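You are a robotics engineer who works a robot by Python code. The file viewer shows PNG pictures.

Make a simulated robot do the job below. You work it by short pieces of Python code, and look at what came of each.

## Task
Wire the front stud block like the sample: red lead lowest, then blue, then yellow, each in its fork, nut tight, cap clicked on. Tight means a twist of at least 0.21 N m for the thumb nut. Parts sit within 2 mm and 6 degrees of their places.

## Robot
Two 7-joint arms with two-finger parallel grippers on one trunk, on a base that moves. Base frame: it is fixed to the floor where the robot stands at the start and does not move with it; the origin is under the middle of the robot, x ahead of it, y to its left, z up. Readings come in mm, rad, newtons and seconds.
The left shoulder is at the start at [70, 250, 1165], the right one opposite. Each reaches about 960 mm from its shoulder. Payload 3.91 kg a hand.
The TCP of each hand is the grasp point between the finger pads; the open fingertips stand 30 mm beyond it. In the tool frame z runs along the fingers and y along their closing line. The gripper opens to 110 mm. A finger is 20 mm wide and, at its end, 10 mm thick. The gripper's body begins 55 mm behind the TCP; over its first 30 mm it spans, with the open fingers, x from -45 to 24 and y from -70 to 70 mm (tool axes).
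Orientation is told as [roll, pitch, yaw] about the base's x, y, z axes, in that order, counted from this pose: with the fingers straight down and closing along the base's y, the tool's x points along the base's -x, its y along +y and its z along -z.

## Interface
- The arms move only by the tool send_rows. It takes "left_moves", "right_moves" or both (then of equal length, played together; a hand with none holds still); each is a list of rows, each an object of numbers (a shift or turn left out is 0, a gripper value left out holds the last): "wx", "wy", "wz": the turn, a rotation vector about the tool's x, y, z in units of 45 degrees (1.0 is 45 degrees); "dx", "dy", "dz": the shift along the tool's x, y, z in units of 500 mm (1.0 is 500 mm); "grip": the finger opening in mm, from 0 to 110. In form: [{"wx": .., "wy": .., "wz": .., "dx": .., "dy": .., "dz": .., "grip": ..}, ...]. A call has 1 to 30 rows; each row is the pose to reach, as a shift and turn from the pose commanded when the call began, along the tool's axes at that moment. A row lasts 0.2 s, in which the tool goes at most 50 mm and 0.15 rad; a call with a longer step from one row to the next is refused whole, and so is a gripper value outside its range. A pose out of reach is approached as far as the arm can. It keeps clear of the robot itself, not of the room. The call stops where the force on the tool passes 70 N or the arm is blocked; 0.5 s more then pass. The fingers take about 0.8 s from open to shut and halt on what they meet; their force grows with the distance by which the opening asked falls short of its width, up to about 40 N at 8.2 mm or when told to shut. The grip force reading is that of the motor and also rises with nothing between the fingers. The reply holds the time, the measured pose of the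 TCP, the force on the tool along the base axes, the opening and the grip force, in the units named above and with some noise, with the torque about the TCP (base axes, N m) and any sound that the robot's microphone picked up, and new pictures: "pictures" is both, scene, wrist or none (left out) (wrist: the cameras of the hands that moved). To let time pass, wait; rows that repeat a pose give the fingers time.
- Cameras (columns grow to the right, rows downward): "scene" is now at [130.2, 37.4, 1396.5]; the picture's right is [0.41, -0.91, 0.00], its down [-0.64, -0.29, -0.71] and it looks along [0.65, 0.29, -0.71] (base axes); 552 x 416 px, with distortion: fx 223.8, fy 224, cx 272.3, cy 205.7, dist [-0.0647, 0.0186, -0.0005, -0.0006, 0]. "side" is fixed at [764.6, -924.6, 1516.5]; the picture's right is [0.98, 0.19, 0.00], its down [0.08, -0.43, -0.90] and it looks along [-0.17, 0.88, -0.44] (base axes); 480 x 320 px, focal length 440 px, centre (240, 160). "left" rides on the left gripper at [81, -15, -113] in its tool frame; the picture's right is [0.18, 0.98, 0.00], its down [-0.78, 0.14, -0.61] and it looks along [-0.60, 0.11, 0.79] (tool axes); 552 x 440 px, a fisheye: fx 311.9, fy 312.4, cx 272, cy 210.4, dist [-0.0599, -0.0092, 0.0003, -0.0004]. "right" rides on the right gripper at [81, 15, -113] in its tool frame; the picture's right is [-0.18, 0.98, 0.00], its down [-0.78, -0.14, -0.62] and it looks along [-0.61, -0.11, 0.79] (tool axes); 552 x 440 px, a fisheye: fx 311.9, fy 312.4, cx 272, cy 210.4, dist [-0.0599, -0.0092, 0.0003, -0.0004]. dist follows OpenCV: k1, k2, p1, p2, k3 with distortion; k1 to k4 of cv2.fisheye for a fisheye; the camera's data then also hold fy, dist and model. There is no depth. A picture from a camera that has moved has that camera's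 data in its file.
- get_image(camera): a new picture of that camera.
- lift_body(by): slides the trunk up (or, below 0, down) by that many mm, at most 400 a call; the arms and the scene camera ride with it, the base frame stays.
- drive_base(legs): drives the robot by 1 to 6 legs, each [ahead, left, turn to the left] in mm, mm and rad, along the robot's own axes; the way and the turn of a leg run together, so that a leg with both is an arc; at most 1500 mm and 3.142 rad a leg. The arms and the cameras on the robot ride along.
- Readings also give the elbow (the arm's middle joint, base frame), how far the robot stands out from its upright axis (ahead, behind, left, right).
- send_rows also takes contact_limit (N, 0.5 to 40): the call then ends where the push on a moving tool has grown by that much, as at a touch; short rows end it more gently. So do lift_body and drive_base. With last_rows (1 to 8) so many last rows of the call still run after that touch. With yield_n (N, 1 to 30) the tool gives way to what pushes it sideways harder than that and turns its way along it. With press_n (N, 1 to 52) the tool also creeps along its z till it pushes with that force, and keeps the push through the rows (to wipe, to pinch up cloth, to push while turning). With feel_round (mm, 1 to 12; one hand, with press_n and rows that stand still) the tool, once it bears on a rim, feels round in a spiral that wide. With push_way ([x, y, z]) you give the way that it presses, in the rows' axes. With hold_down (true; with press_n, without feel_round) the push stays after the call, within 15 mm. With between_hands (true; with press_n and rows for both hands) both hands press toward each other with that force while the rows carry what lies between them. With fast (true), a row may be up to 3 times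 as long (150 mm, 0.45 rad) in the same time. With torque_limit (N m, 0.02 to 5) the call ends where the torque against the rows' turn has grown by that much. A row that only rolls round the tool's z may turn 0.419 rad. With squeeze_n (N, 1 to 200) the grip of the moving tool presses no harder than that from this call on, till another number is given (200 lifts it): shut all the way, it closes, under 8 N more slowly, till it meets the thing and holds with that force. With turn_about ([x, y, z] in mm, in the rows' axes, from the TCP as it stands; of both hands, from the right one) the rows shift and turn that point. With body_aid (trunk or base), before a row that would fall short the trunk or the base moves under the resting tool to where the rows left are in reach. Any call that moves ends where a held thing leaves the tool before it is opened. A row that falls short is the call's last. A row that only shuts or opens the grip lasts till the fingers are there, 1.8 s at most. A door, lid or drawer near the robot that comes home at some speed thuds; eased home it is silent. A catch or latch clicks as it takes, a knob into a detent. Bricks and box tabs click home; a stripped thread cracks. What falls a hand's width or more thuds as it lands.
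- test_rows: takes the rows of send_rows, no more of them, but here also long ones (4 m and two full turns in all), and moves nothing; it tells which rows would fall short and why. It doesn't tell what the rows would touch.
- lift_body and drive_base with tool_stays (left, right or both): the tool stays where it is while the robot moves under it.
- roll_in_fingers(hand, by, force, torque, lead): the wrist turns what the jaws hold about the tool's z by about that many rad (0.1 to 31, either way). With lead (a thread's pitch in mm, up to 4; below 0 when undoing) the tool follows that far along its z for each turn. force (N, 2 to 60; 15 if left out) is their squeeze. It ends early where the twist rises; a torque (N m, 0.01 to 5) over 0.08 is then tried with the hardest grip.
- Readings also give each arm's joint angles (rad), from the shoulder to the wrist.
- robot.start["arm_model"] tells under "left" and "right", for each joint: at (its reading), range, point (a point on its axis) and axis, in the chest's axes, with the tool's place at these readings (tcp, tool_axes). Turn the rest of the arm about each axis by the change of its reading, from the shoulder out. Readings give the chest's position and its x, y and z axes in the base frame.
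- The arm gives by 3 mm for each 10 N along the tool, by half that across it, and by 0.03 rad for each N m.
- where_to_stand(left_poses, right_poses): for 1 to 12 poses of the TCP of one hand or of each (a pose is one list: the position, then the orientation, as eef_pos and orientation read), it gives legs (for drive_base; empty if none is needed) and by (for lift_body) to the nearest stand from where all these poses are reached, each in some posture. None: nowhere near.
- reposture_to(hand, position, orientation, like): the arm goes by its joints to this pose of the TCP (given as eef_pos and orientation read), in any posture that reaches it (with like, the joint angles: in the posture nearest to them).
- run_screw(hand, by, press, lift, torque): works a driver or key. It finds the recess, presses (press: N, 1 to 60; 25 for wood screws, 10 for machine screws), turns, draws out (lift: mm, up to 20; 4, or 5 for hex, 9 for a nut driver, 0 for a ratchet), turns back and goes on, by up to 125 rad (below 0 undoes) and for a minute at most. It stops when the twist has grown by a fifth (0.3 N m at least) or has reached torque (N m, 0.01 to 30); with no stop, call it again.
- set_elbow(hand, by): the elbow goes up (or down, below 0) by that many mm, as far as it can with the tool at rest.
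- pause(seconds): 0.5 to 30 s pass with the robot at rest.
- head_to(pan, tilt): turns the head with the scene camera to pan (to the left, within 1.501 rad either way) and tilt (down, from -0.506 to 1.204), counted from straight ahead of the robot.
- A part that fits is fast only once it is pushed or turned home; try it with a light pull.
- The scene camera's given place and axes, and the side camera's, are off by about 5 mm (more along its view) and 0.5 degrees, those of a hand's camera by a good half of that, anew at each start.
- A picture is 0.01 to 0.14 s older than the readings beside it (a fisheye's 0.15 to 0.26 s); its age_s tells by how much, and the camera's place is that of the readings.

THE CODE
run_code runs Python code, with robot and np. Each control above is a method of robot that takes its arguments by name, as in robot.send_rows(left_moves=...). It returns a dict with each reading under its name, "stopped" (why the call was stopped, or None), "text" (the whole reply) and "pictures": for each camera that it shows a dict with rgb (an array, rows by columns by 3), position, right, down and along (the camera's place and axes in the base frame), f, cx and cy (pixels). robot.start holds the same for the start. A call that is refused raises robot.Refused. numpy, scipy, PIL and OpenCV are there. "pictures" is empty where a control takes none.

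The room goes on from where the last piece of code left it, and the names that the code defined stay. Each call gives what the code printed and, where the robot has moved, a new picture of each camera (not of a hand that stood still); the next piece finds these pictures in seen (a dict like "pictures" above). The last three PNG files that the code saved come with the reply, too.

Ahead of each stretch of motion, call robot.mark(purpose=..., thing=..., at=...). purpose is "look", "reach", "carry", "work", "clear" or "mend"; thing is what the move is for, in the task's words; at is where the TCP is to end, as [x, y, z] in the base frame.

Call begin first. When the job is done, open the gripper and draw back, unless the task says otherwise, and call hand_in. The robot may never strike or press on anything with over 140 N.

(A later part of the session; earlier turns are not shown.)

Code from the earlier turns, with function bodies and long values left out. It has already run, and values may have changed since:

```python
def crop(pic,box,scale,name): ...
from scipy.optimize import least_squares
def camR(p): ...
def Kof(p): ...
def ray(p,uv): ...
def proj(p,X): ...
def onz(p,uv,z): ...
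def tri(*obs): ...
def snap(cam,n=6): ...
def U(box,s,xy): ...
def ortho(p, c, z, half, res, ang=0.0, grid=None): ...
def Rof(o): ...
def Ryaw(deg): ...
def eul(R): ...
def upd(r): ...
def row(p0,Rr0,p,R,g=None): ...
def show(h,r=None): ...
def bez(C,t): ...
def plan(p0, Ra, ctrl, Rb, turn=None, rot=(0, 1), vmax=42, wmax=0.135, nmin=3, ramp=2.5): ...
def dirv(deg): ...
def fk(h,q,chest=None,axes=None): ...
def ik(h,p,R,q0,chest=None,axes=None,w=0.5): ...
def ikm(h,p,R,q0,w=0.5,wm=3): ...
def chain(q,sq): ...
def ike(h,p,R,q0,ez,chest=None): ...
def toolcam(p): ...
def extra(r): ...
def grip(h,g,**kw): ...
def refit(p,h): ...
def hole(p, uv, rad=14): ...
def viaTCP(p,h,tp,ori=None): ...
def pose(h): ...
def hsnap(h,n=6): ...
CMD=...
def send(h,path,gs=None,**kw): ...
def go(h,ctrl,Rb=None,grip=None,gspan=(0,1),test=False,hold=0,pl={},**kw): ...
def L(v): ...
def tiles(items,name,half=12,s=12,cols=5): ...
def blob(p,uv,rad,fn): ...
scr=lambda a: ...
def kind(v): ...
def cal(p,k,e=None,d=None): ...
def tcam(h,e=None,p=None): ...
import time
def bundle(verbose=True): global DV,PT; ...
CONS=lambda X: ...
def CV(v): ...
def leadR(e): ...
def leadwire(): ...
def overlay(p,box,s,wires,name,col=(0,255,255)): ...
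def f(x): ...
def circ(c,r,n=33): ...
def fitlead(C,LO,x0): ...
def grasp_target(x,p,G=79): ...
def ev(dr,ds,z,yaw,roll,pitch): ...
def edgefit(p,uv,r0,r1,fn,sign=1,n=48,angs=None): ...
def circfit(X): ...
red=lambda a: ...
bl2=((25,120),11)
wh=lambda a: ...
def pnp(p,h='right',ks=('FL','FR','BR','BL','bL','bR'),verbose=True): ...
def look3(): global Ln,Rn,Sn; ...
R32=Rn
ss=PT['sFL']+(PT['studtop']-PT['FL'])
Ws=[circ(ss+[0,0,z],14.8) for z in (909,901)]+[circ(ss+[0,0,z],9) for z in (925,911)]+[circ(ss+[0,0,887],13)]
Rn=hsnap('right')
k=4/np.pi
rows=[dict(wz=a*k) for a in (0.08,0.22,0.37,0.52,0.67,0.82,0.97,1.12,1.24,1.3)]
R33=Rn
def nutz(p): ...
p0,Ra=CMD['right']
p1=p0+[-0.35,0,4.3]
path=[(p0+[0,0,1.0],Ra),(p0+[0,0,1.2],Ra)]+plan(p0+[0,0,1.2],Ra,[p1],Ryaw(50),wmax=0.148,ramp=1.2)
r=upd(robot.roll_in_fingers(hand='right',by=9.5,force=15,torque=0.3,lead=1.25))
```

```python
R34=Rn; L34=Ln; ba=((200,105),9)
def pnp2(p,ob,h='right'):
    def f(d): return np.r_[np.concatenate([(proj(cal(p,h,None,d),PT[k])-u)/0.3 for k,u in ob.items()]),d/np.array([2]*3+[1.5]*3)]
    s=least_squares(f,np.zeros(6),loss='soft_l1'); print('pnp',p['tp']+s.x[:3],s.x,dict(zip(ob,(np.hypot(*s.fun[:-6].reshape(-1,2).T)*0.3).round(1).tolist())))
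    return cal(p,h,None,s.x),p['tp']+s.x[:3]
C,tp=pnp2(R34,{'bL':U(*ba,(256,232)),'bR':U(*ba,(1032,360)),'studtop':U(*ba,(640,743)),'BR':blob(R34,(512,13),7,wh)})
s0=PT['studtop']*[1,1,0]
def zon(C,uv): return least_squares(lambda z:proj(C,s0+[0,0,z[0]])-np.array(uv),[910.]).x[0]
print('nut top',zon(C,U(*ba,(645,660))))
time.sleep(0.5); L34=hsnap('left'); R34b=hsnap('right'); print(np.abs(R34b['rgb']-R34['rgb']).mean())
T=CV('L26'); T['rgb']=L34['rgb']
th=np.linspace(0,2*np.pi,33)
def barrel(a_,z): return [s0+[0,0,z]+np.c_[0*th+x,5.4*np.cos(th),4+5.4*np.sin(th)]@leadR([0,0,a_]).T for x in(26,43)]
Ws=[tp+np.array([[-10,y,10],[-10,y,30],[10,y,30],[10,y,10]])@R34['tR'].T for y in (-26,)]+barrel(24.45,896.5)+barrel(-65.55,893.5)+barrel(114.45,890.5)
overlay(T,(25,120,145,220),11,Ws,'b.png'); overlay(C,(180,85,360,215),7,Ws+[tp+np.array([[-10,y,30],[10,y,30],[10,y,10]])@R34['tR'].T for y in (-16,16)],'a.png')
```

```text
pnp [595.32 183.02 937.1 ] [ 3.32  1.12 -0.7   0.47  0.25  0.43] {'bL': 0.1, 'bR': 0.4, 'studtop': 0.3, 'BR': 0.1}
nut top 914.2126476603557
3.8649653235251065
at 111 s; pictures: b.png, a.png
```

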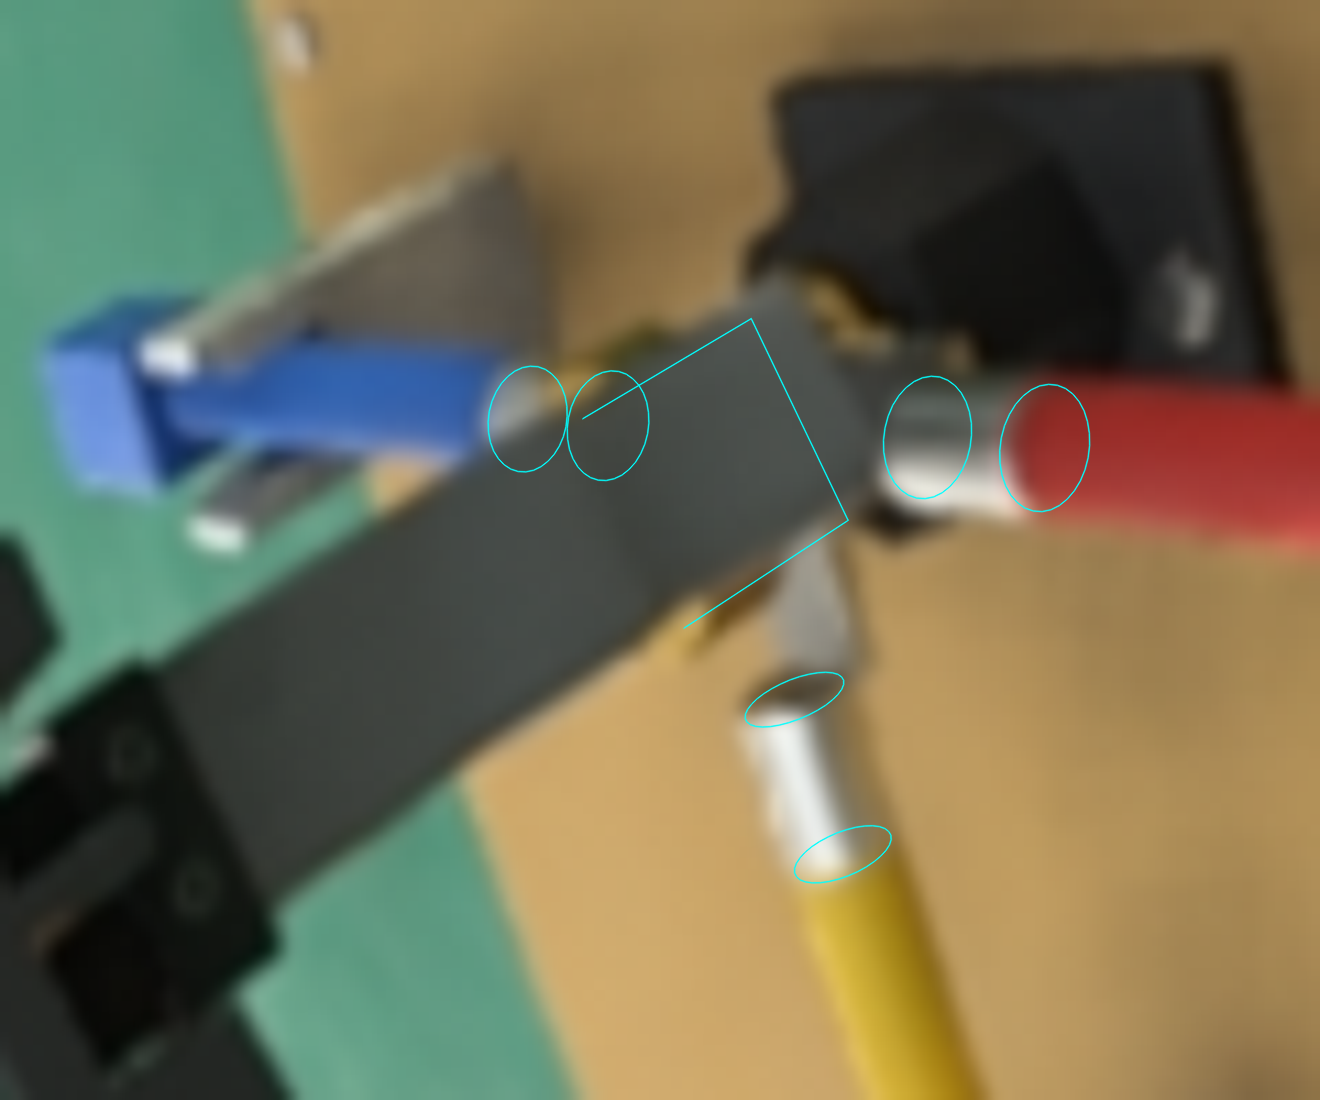

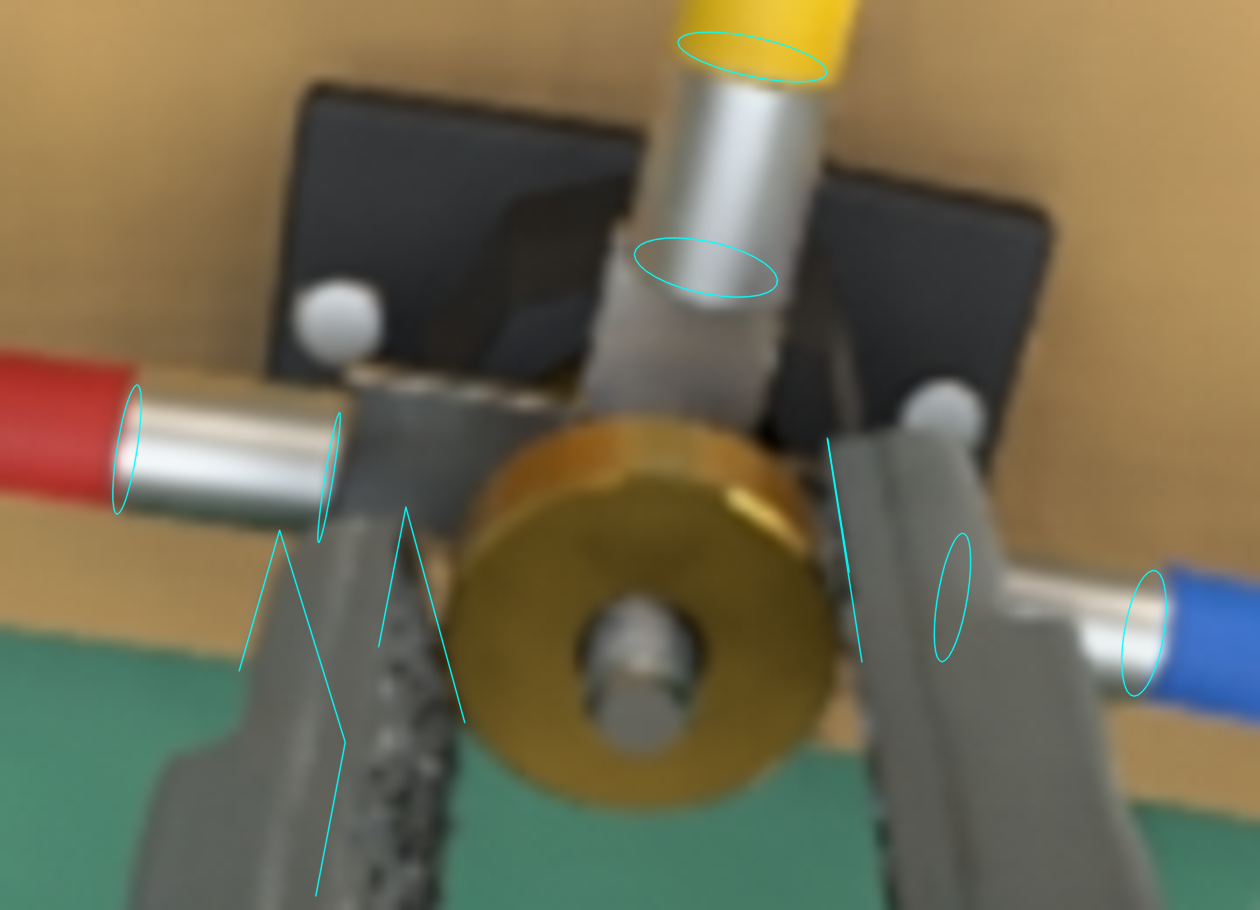

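```python
r=upd(robot.send_rows(right_moves=[dict(dz=-0.6/500,grip=36)])); show('right',r)
r=upd(robot.roll_in_fingers(hand='right',by=12.5,force=15,torque=0.3,lead=0.1)); show('right',r); extra(r); print(r['text'][-300:])
look3(); C,tp=pnp(Rn,ks=('FL','FR','BR','BL','bR','bL'))
```

```text
right t 111.6 pos [592.4, 182.3, 938.8] ori [  -0.29   -0.29 -134.59] F [-1.0, -0.1, 0.2] T [-0.02, -0.01, -0.02] gap 36.4 gf 0.0 stop None
   q [1.674, -0.18, -1.833, 1.11, -1.347, 1.367, 0.461] elbow [462.1, -160.6, 1200.8]
right t 132.3 pos [593.7, 181.6, 937.9] ori [ -0.29  -0.92 136.65] F [0.1, 0.9, 1.0] T [-0.03, 0.02, 0.01] gap 42.6 gf 0.0 stop the twist at the wrist rose to the torque asked for
   q [1.662, -0.168, -1.817, 1.115, -1.36, 1.365, 2.009] elbow [459.0, -165.6, 1199.4]
   extra {'left_mean force': [0.15, -0.4, -0.05], 'right_mean force': [-1.15, 0.29, 0.52], 'fingers rolled': 5.725, 'strokes': 4}
2, 1.5, -0.004]
stands out: [667.0, 290.0, 718.0, 316.0]
chest position: [4.7, 2.8, 1166.8]
chest axes: [[1.0, -0.0001, -0.0035], [0.0001, 1.0, -0.0025], [0.0035, 0.0025, 1.0]]
head pan, tilt: [0.428, 0.78]
fingers rolled: 5.725
strokes: 4
stopped: the twist at the wrist rose to the torque asked for
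pnp [596.06 181.26 937.59] [ 2.36 -0.34 -0.31 -0.06 -0.05 -0.19] {'BL': np.float64(0.06)}
at 132 s; pictures: scene, right, side, a.png, b.png, c.png
```

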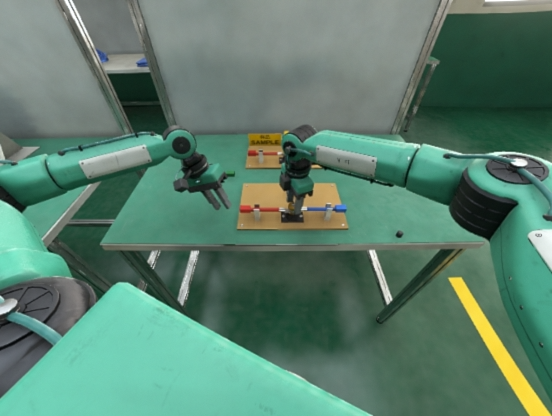

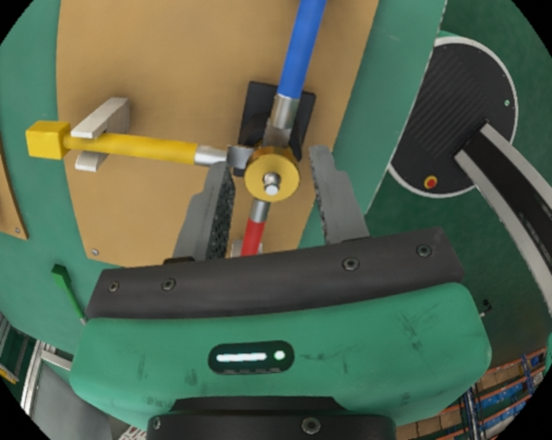

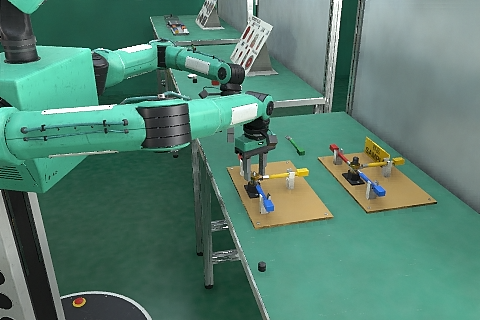

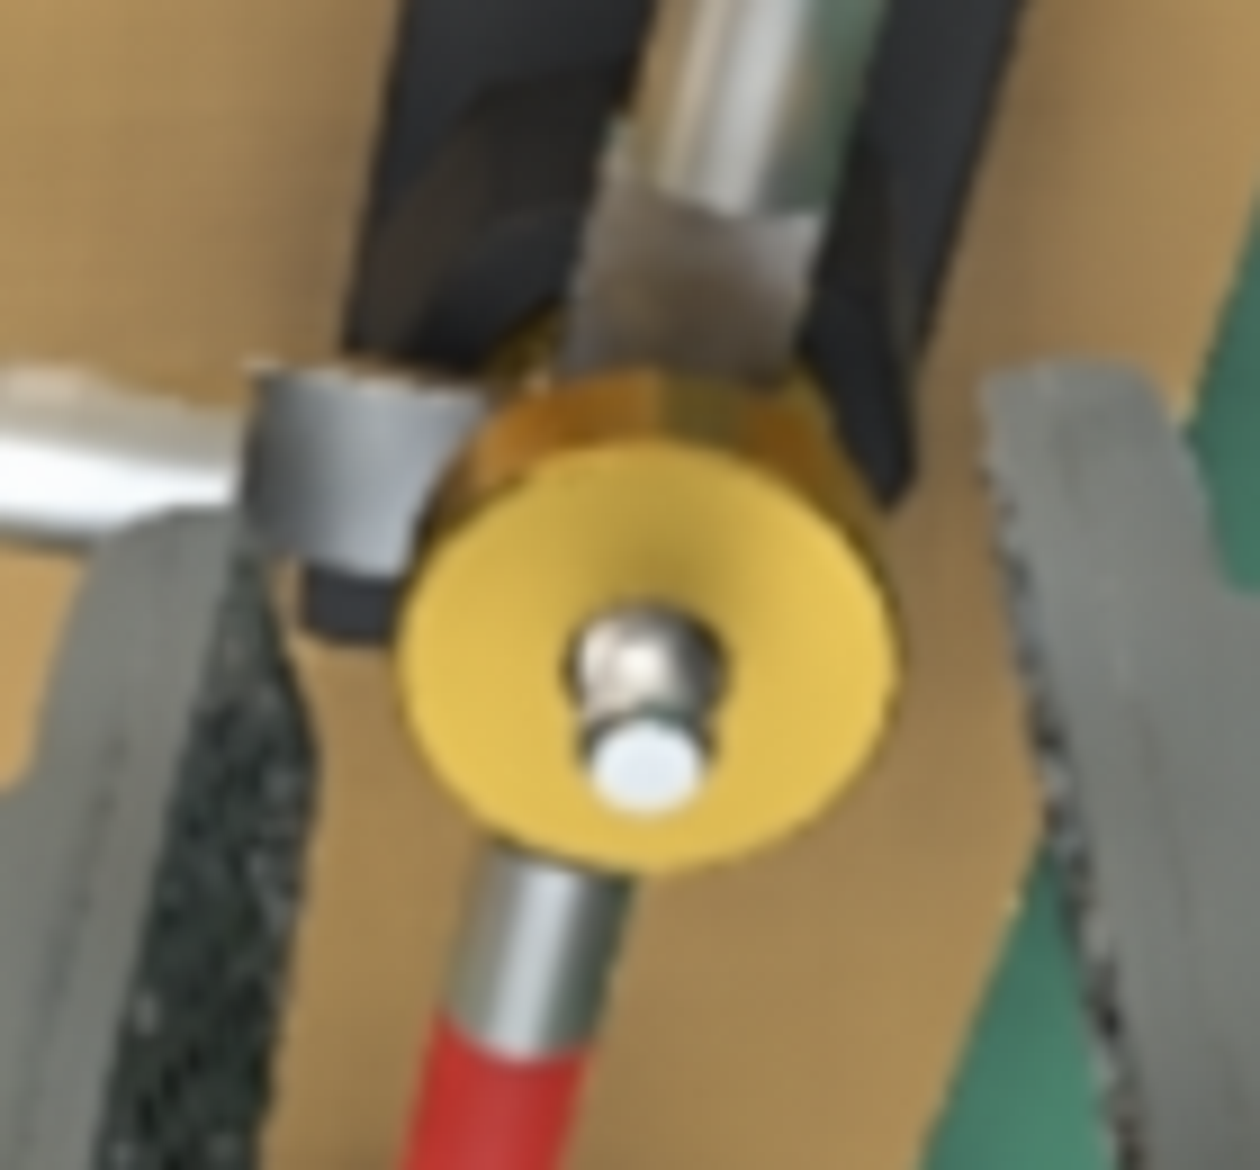

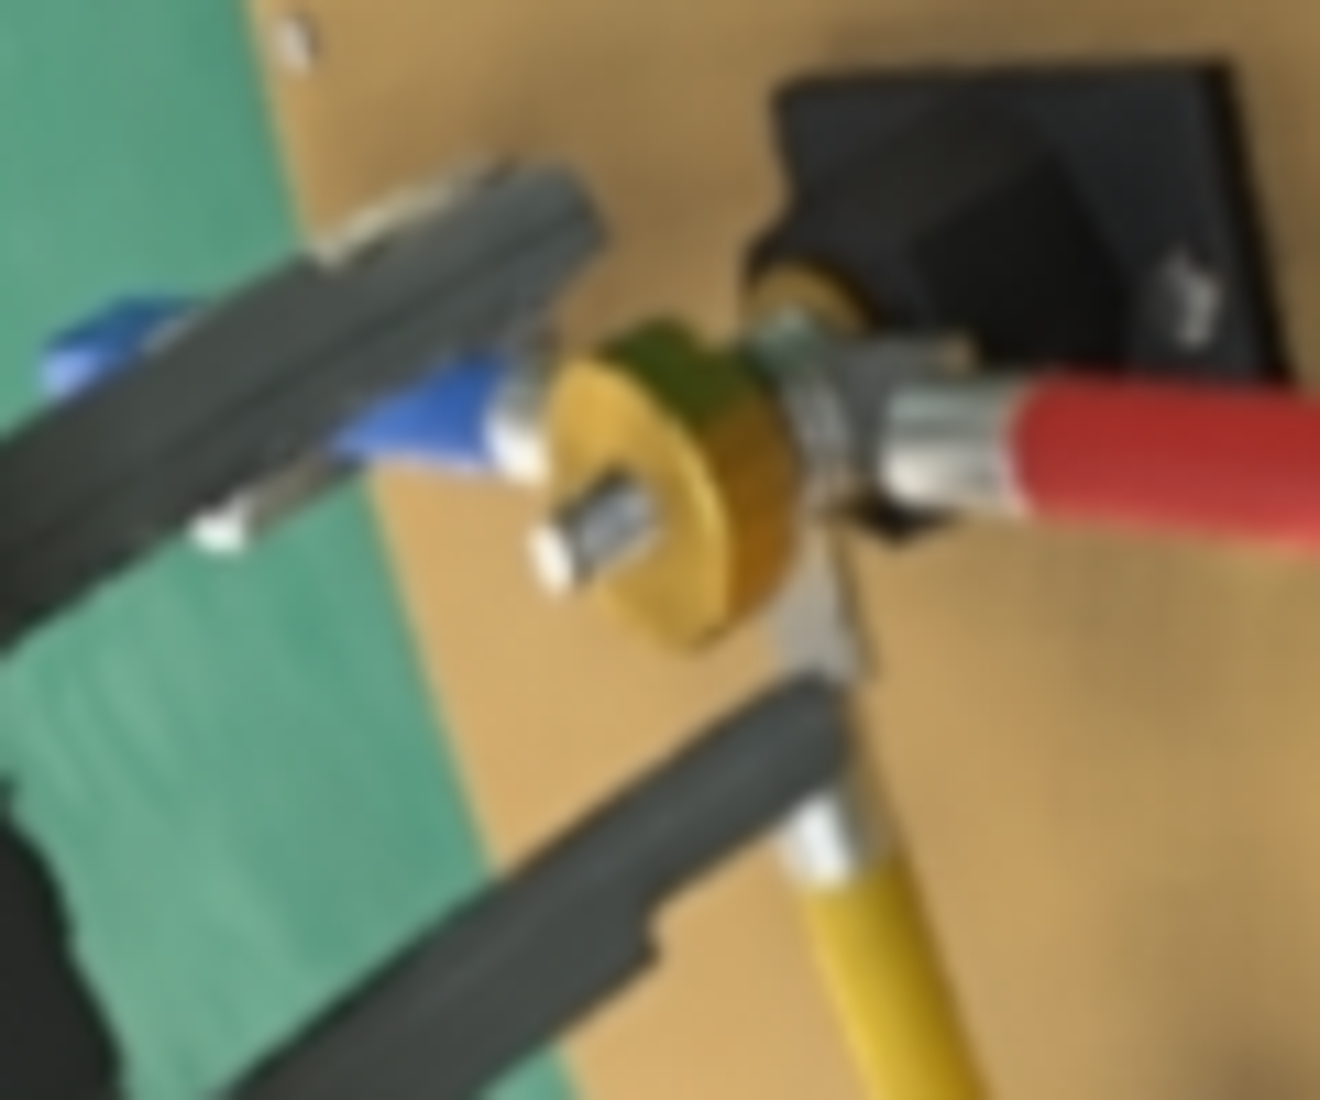

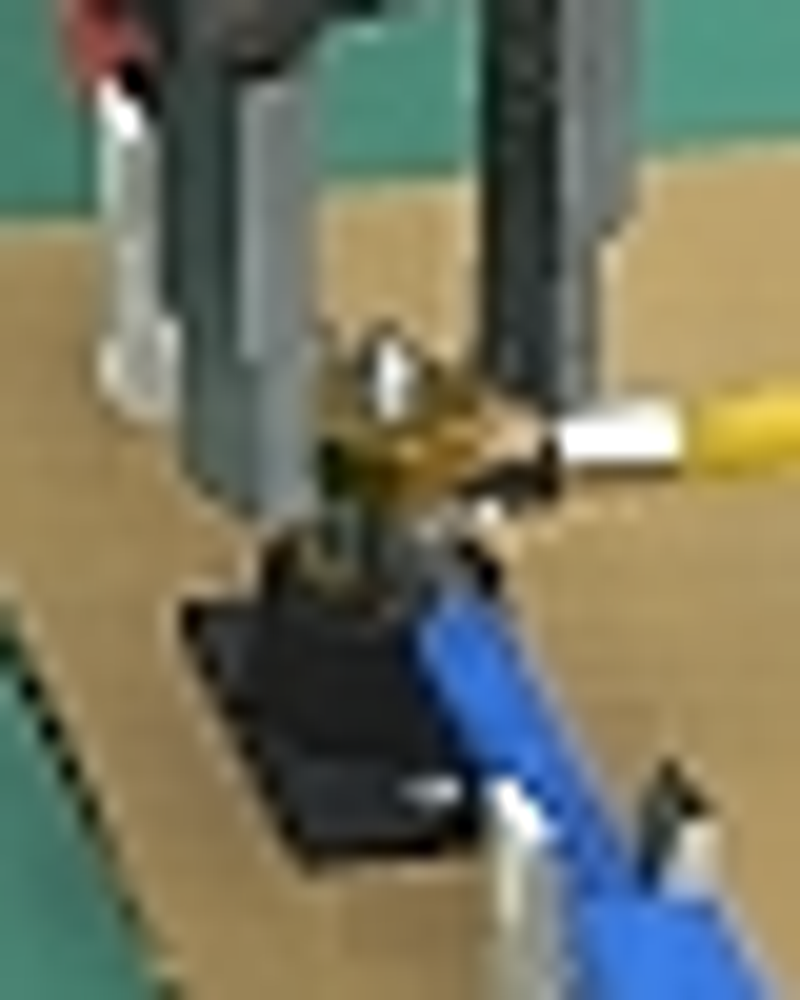

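```python
R35=Rn; L35=Ln
ob={'studtop':U(*ba,(645,767)),'BL':blob(R35,(95,252),6,wh)}
T=CV('L26'); T['rgb']=L35['rgb']; g=21.3
LOb=[(U(*bl2,(608,236)),[-9.5,g,30]),(U(*bl2,(820,667)),[-9.5,-g,30])]
def f(d):
    tp=R35['tp']+d[:3]
    return np.r_[np.concatenate([(proj(cal(R35,'right',None,d),PT[k])-u)/0.3 for k,u in ob.items()]),np.concatenate([(proj(T,tp+R35['tR']@np.array(X))-u)/0.4 for u,X in LOb]),d/np.array([3]*3+[1.5]*3)]
s=least_squares(f,np.zeros(6)); tp=R35['tp']+s.x[:3]; print(tp,s.x,s.fun)
C=cal(R35,'right',None,s.x); zn=zon(C,U(*ba,(646,671))); print('nut top',zn,'axis at nut',tp+R35['tR']@[0,0,26]-s0)
Ws=[tp+np.array([[-10,y,10],[-10,y,30],[10,y,30],[10,y,10]])@R35['tR'].T for y in (-g,g)]+barrel(24.45,896.5)+[circ(s0+[0,0,zn-k],14.6) for k in(0,9)]+[circ(s0+[0,0,896.5],9.7)]
overlay(T,(55,125,125,200),16,Ws,'a.png'); crop(L35,(55,125,125,200),16,'b.png')
crop(R33,(455,240,545,335),12,'c.png')
```

```text
[595.78 179.75 936.18] [ 2.08 -1.85 -1.72  4.08 -1.55  0.22] [ 0.32 -1.12 -1.81  2.33  0.95  3.54 -2.22 -2.28  0.69 -0.62 -0.57  2.72 -1.03  0.15]
nut top 913.4413288522651 axis at nut [  1.67  -1.85 910.18]
at 132 s; pictures: a.png, b.png, c.png
```

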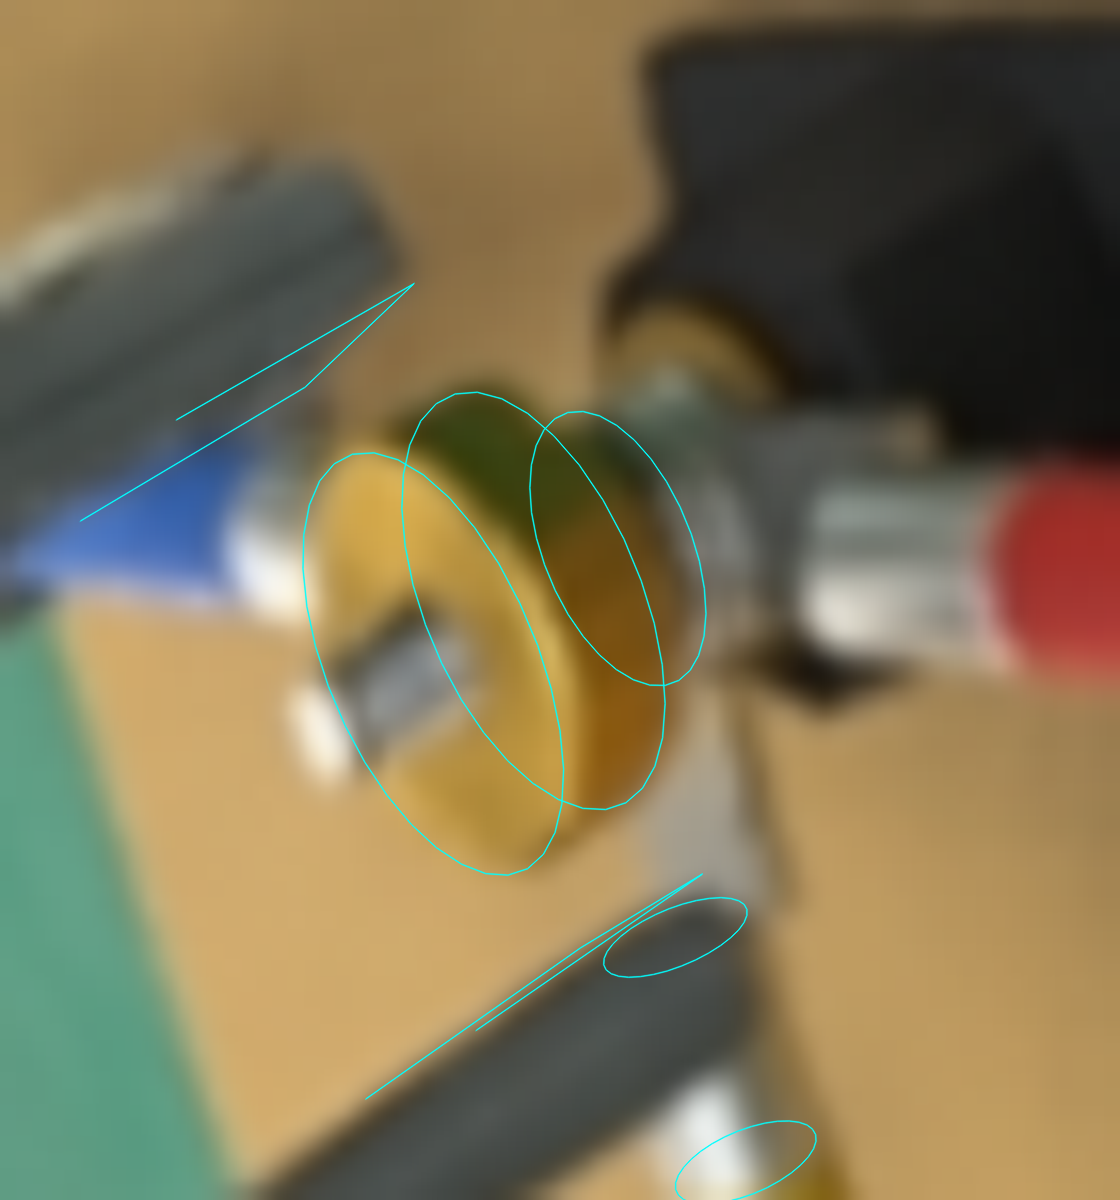

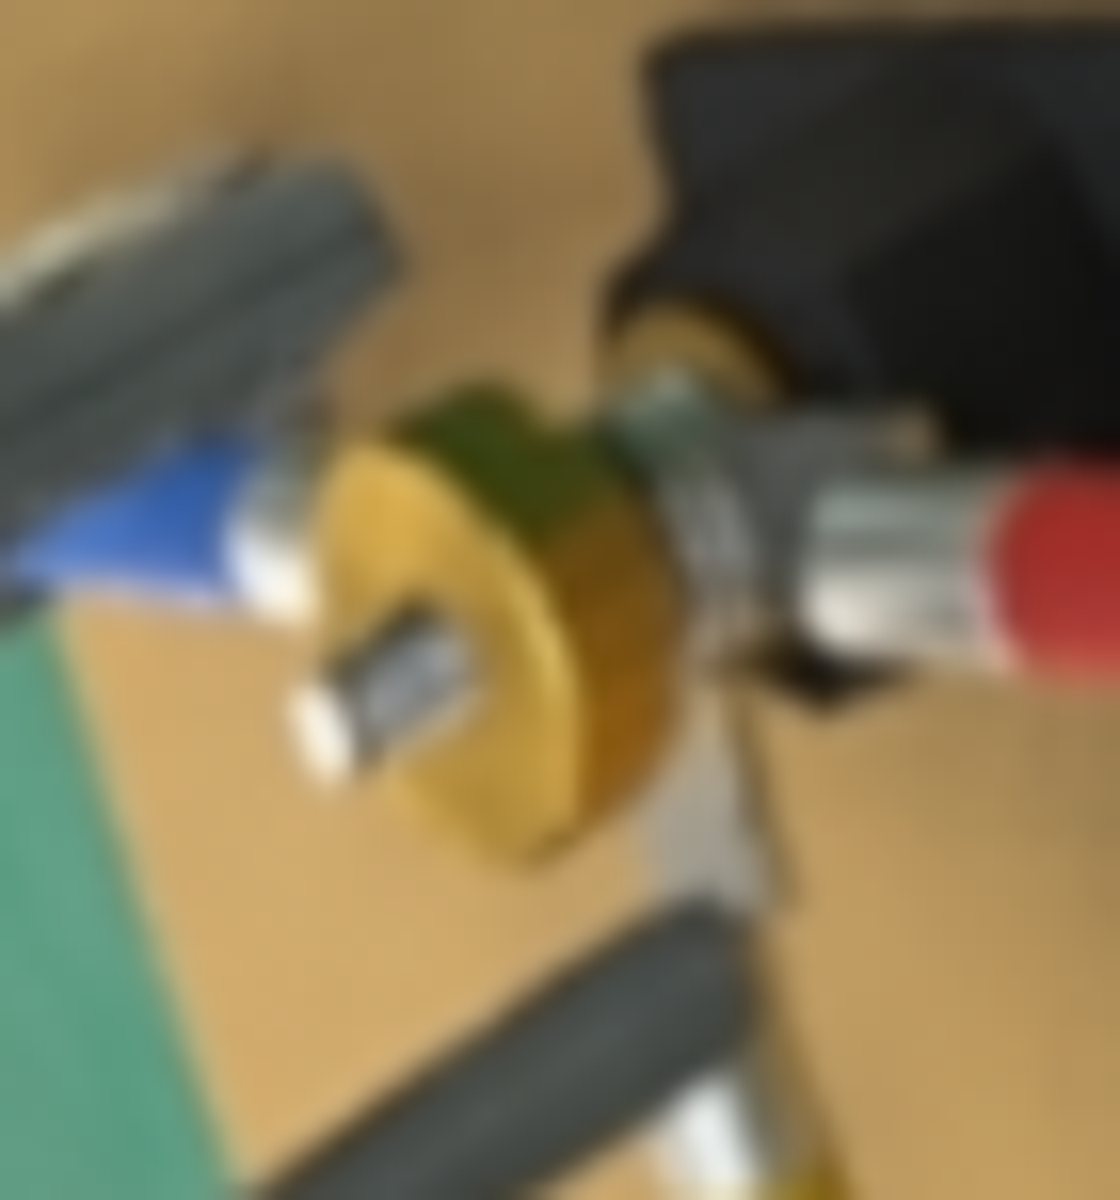

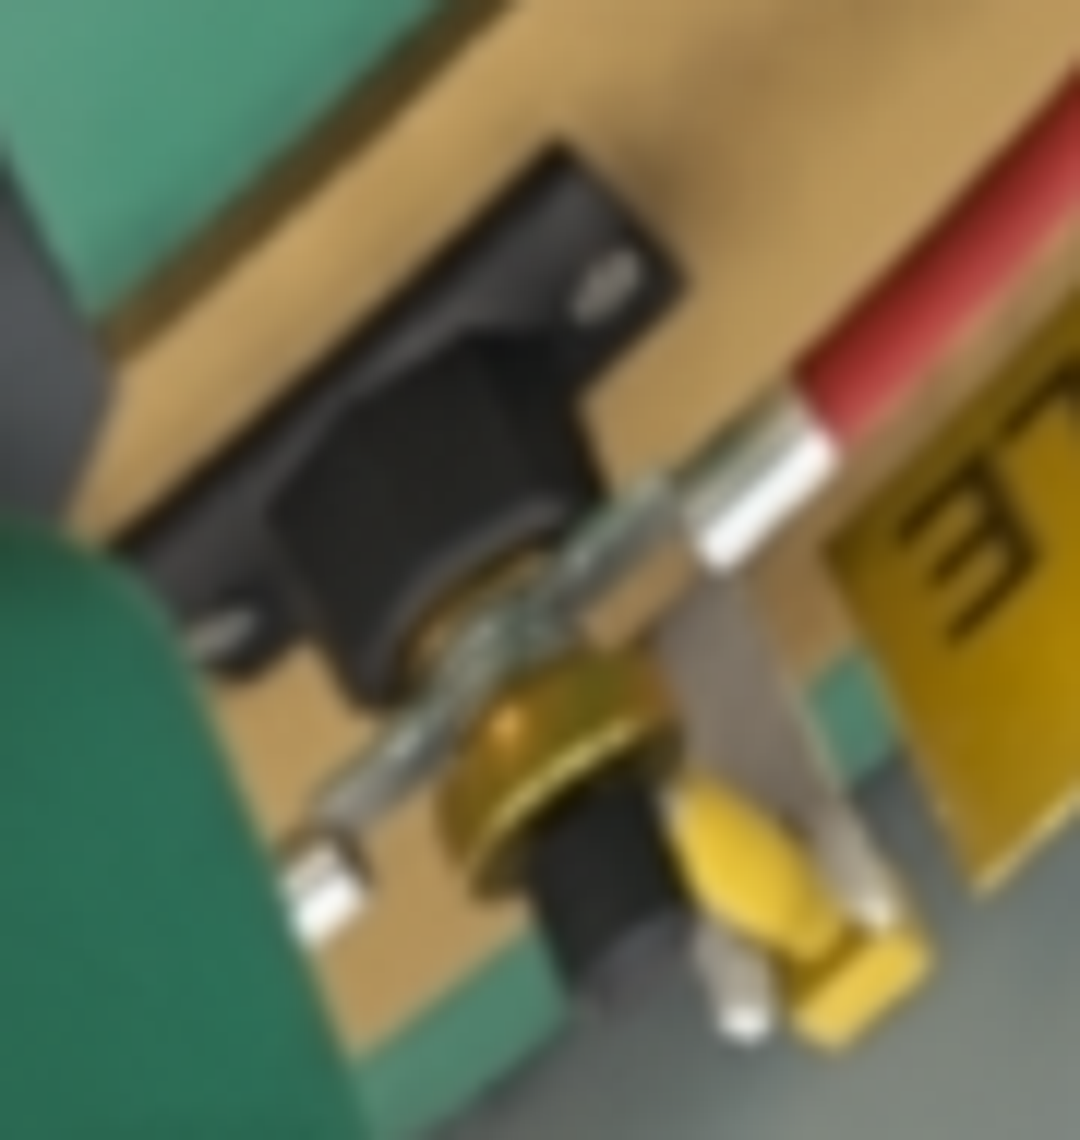

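```python
bc=((455,240),12); C3=cal(R33,'right')
off=PT['sFL']-PT['FL']; off[2]=0
def f(x):
    o=off+np.array([x[0],x[1],x[2]])
    return np.r_[proj(C3,PT['bL']+o)-U(*bc,(607,285)),proj(C3,PT['bR']+o)-U(*bc,(220,632)),x/10]
s=least_squares(f,np.zeros(3)); o=off+s.x; print(s.x,s.fun)
sm=(PT['bL']+PT['bR'])/2*[1,1,0]+o
Ws=[circ(sm+[0,0,z],14.6) for z in (912,903)]+[circ(sm+[0,0,z],9) for z in (930,916)]+[circ(sm+[0,0,887],13)]
overlay(C3,(455,240,545,335),12,Ws,'a.png')
Ws=[circ(s0+[0,0,z],14.6) for z in (912,903)]+[circ(s0+[0,0,887],13),circ(s0+[0,0,922.8],3.5)]
overlay(T,(55,125,125,200),16,Ws,'b.png')
```

```text
[ 0.57 -5.23  1.  ] [-0.09 -0.01  0.15 -0.02  0.06 -0.52  0.1 ]
at 132 s; pictures: a.png, b.png
```

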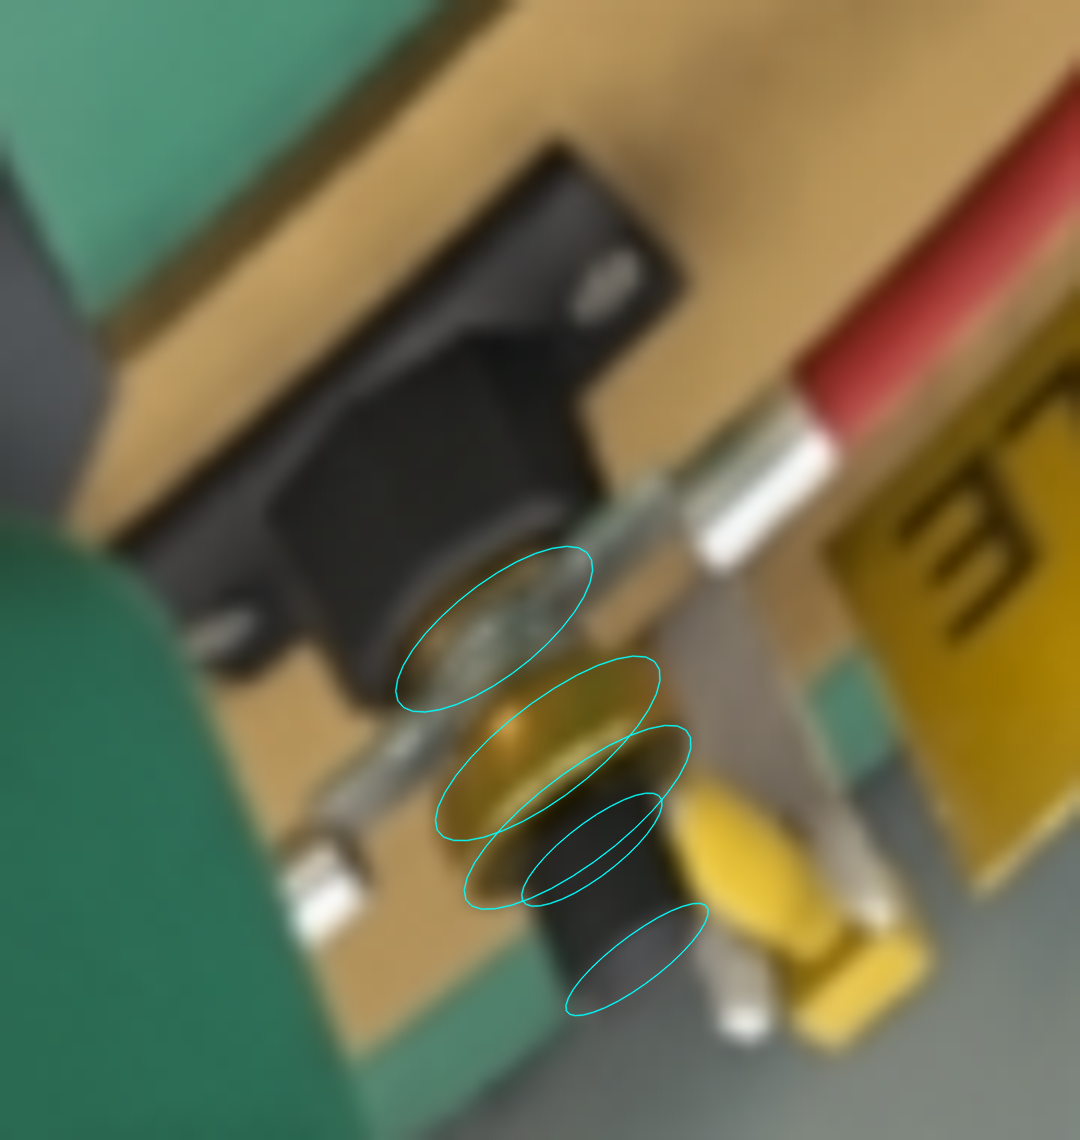

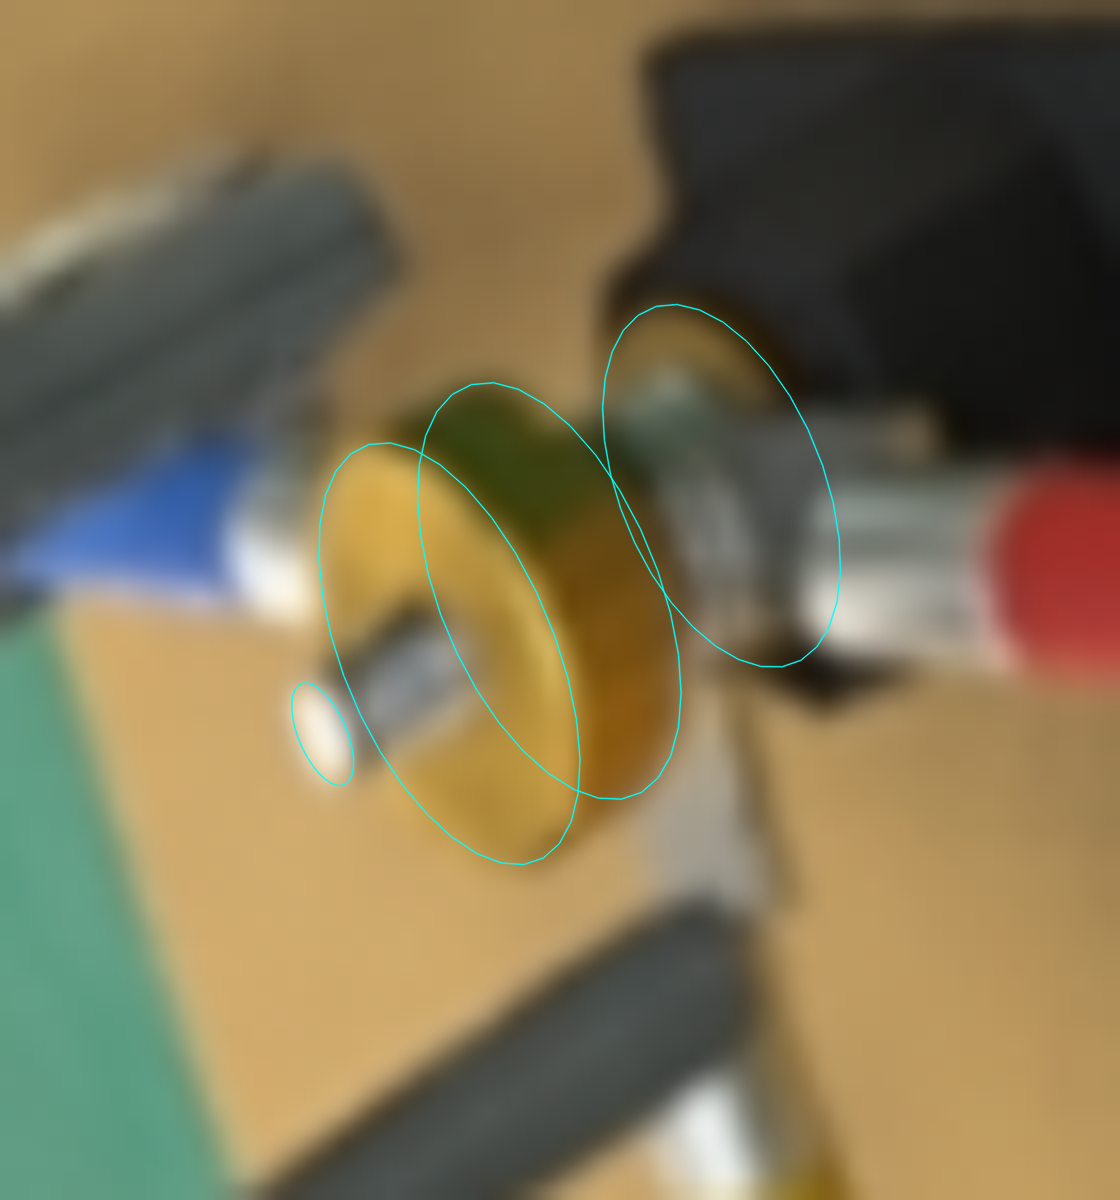

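```python
pm,Rm=pose('right'); CMD['right']=(pm,Rm)
pt=pm+Rm@[0,0,26]; tg=pt+[-1.4,1.5,26-1.2]
path=[(pm+[0,0,1.5],Rm)]+plan(pm+[0,0,1.5],Rm,[tg+[0,0,3],tg],Ryaw(254),turn=117,wmax=0.148,ramp=1.5)
r=send('right',path,[38]*len(path),)
look3(); C,tp=pnp(Rn,ks=('FL','FR','BR','BL'))
```

```text
17 rows right t 136.2 pos [592.7, 182.9, 938.8] ori [   0.11   -0.29 -105.77] F [-0.2, 0.0, -0.2] T [-0.02, -0.03, -0.03] gap 37.6 gf 0.0 stop None
   q [1.613, -0.169, -1.744, 1.112, -1.456, 1.429, -0.024] elbow [462.7, -164.4, 1179.7]
   extra {"right joints allow a turn about the tool's z of": [2.967, -2.967]}
   meas-cmd [ 0.61 -0.58  2.1 ]
pnp [593.04 183.8  938.47] [ 0.34  0.9  -0.33  0.06  0.03  0.12] {'BR': np.float64(0.03)}
at 136 s; pictures: scene, right, side, a.png, b.png, c.png
```

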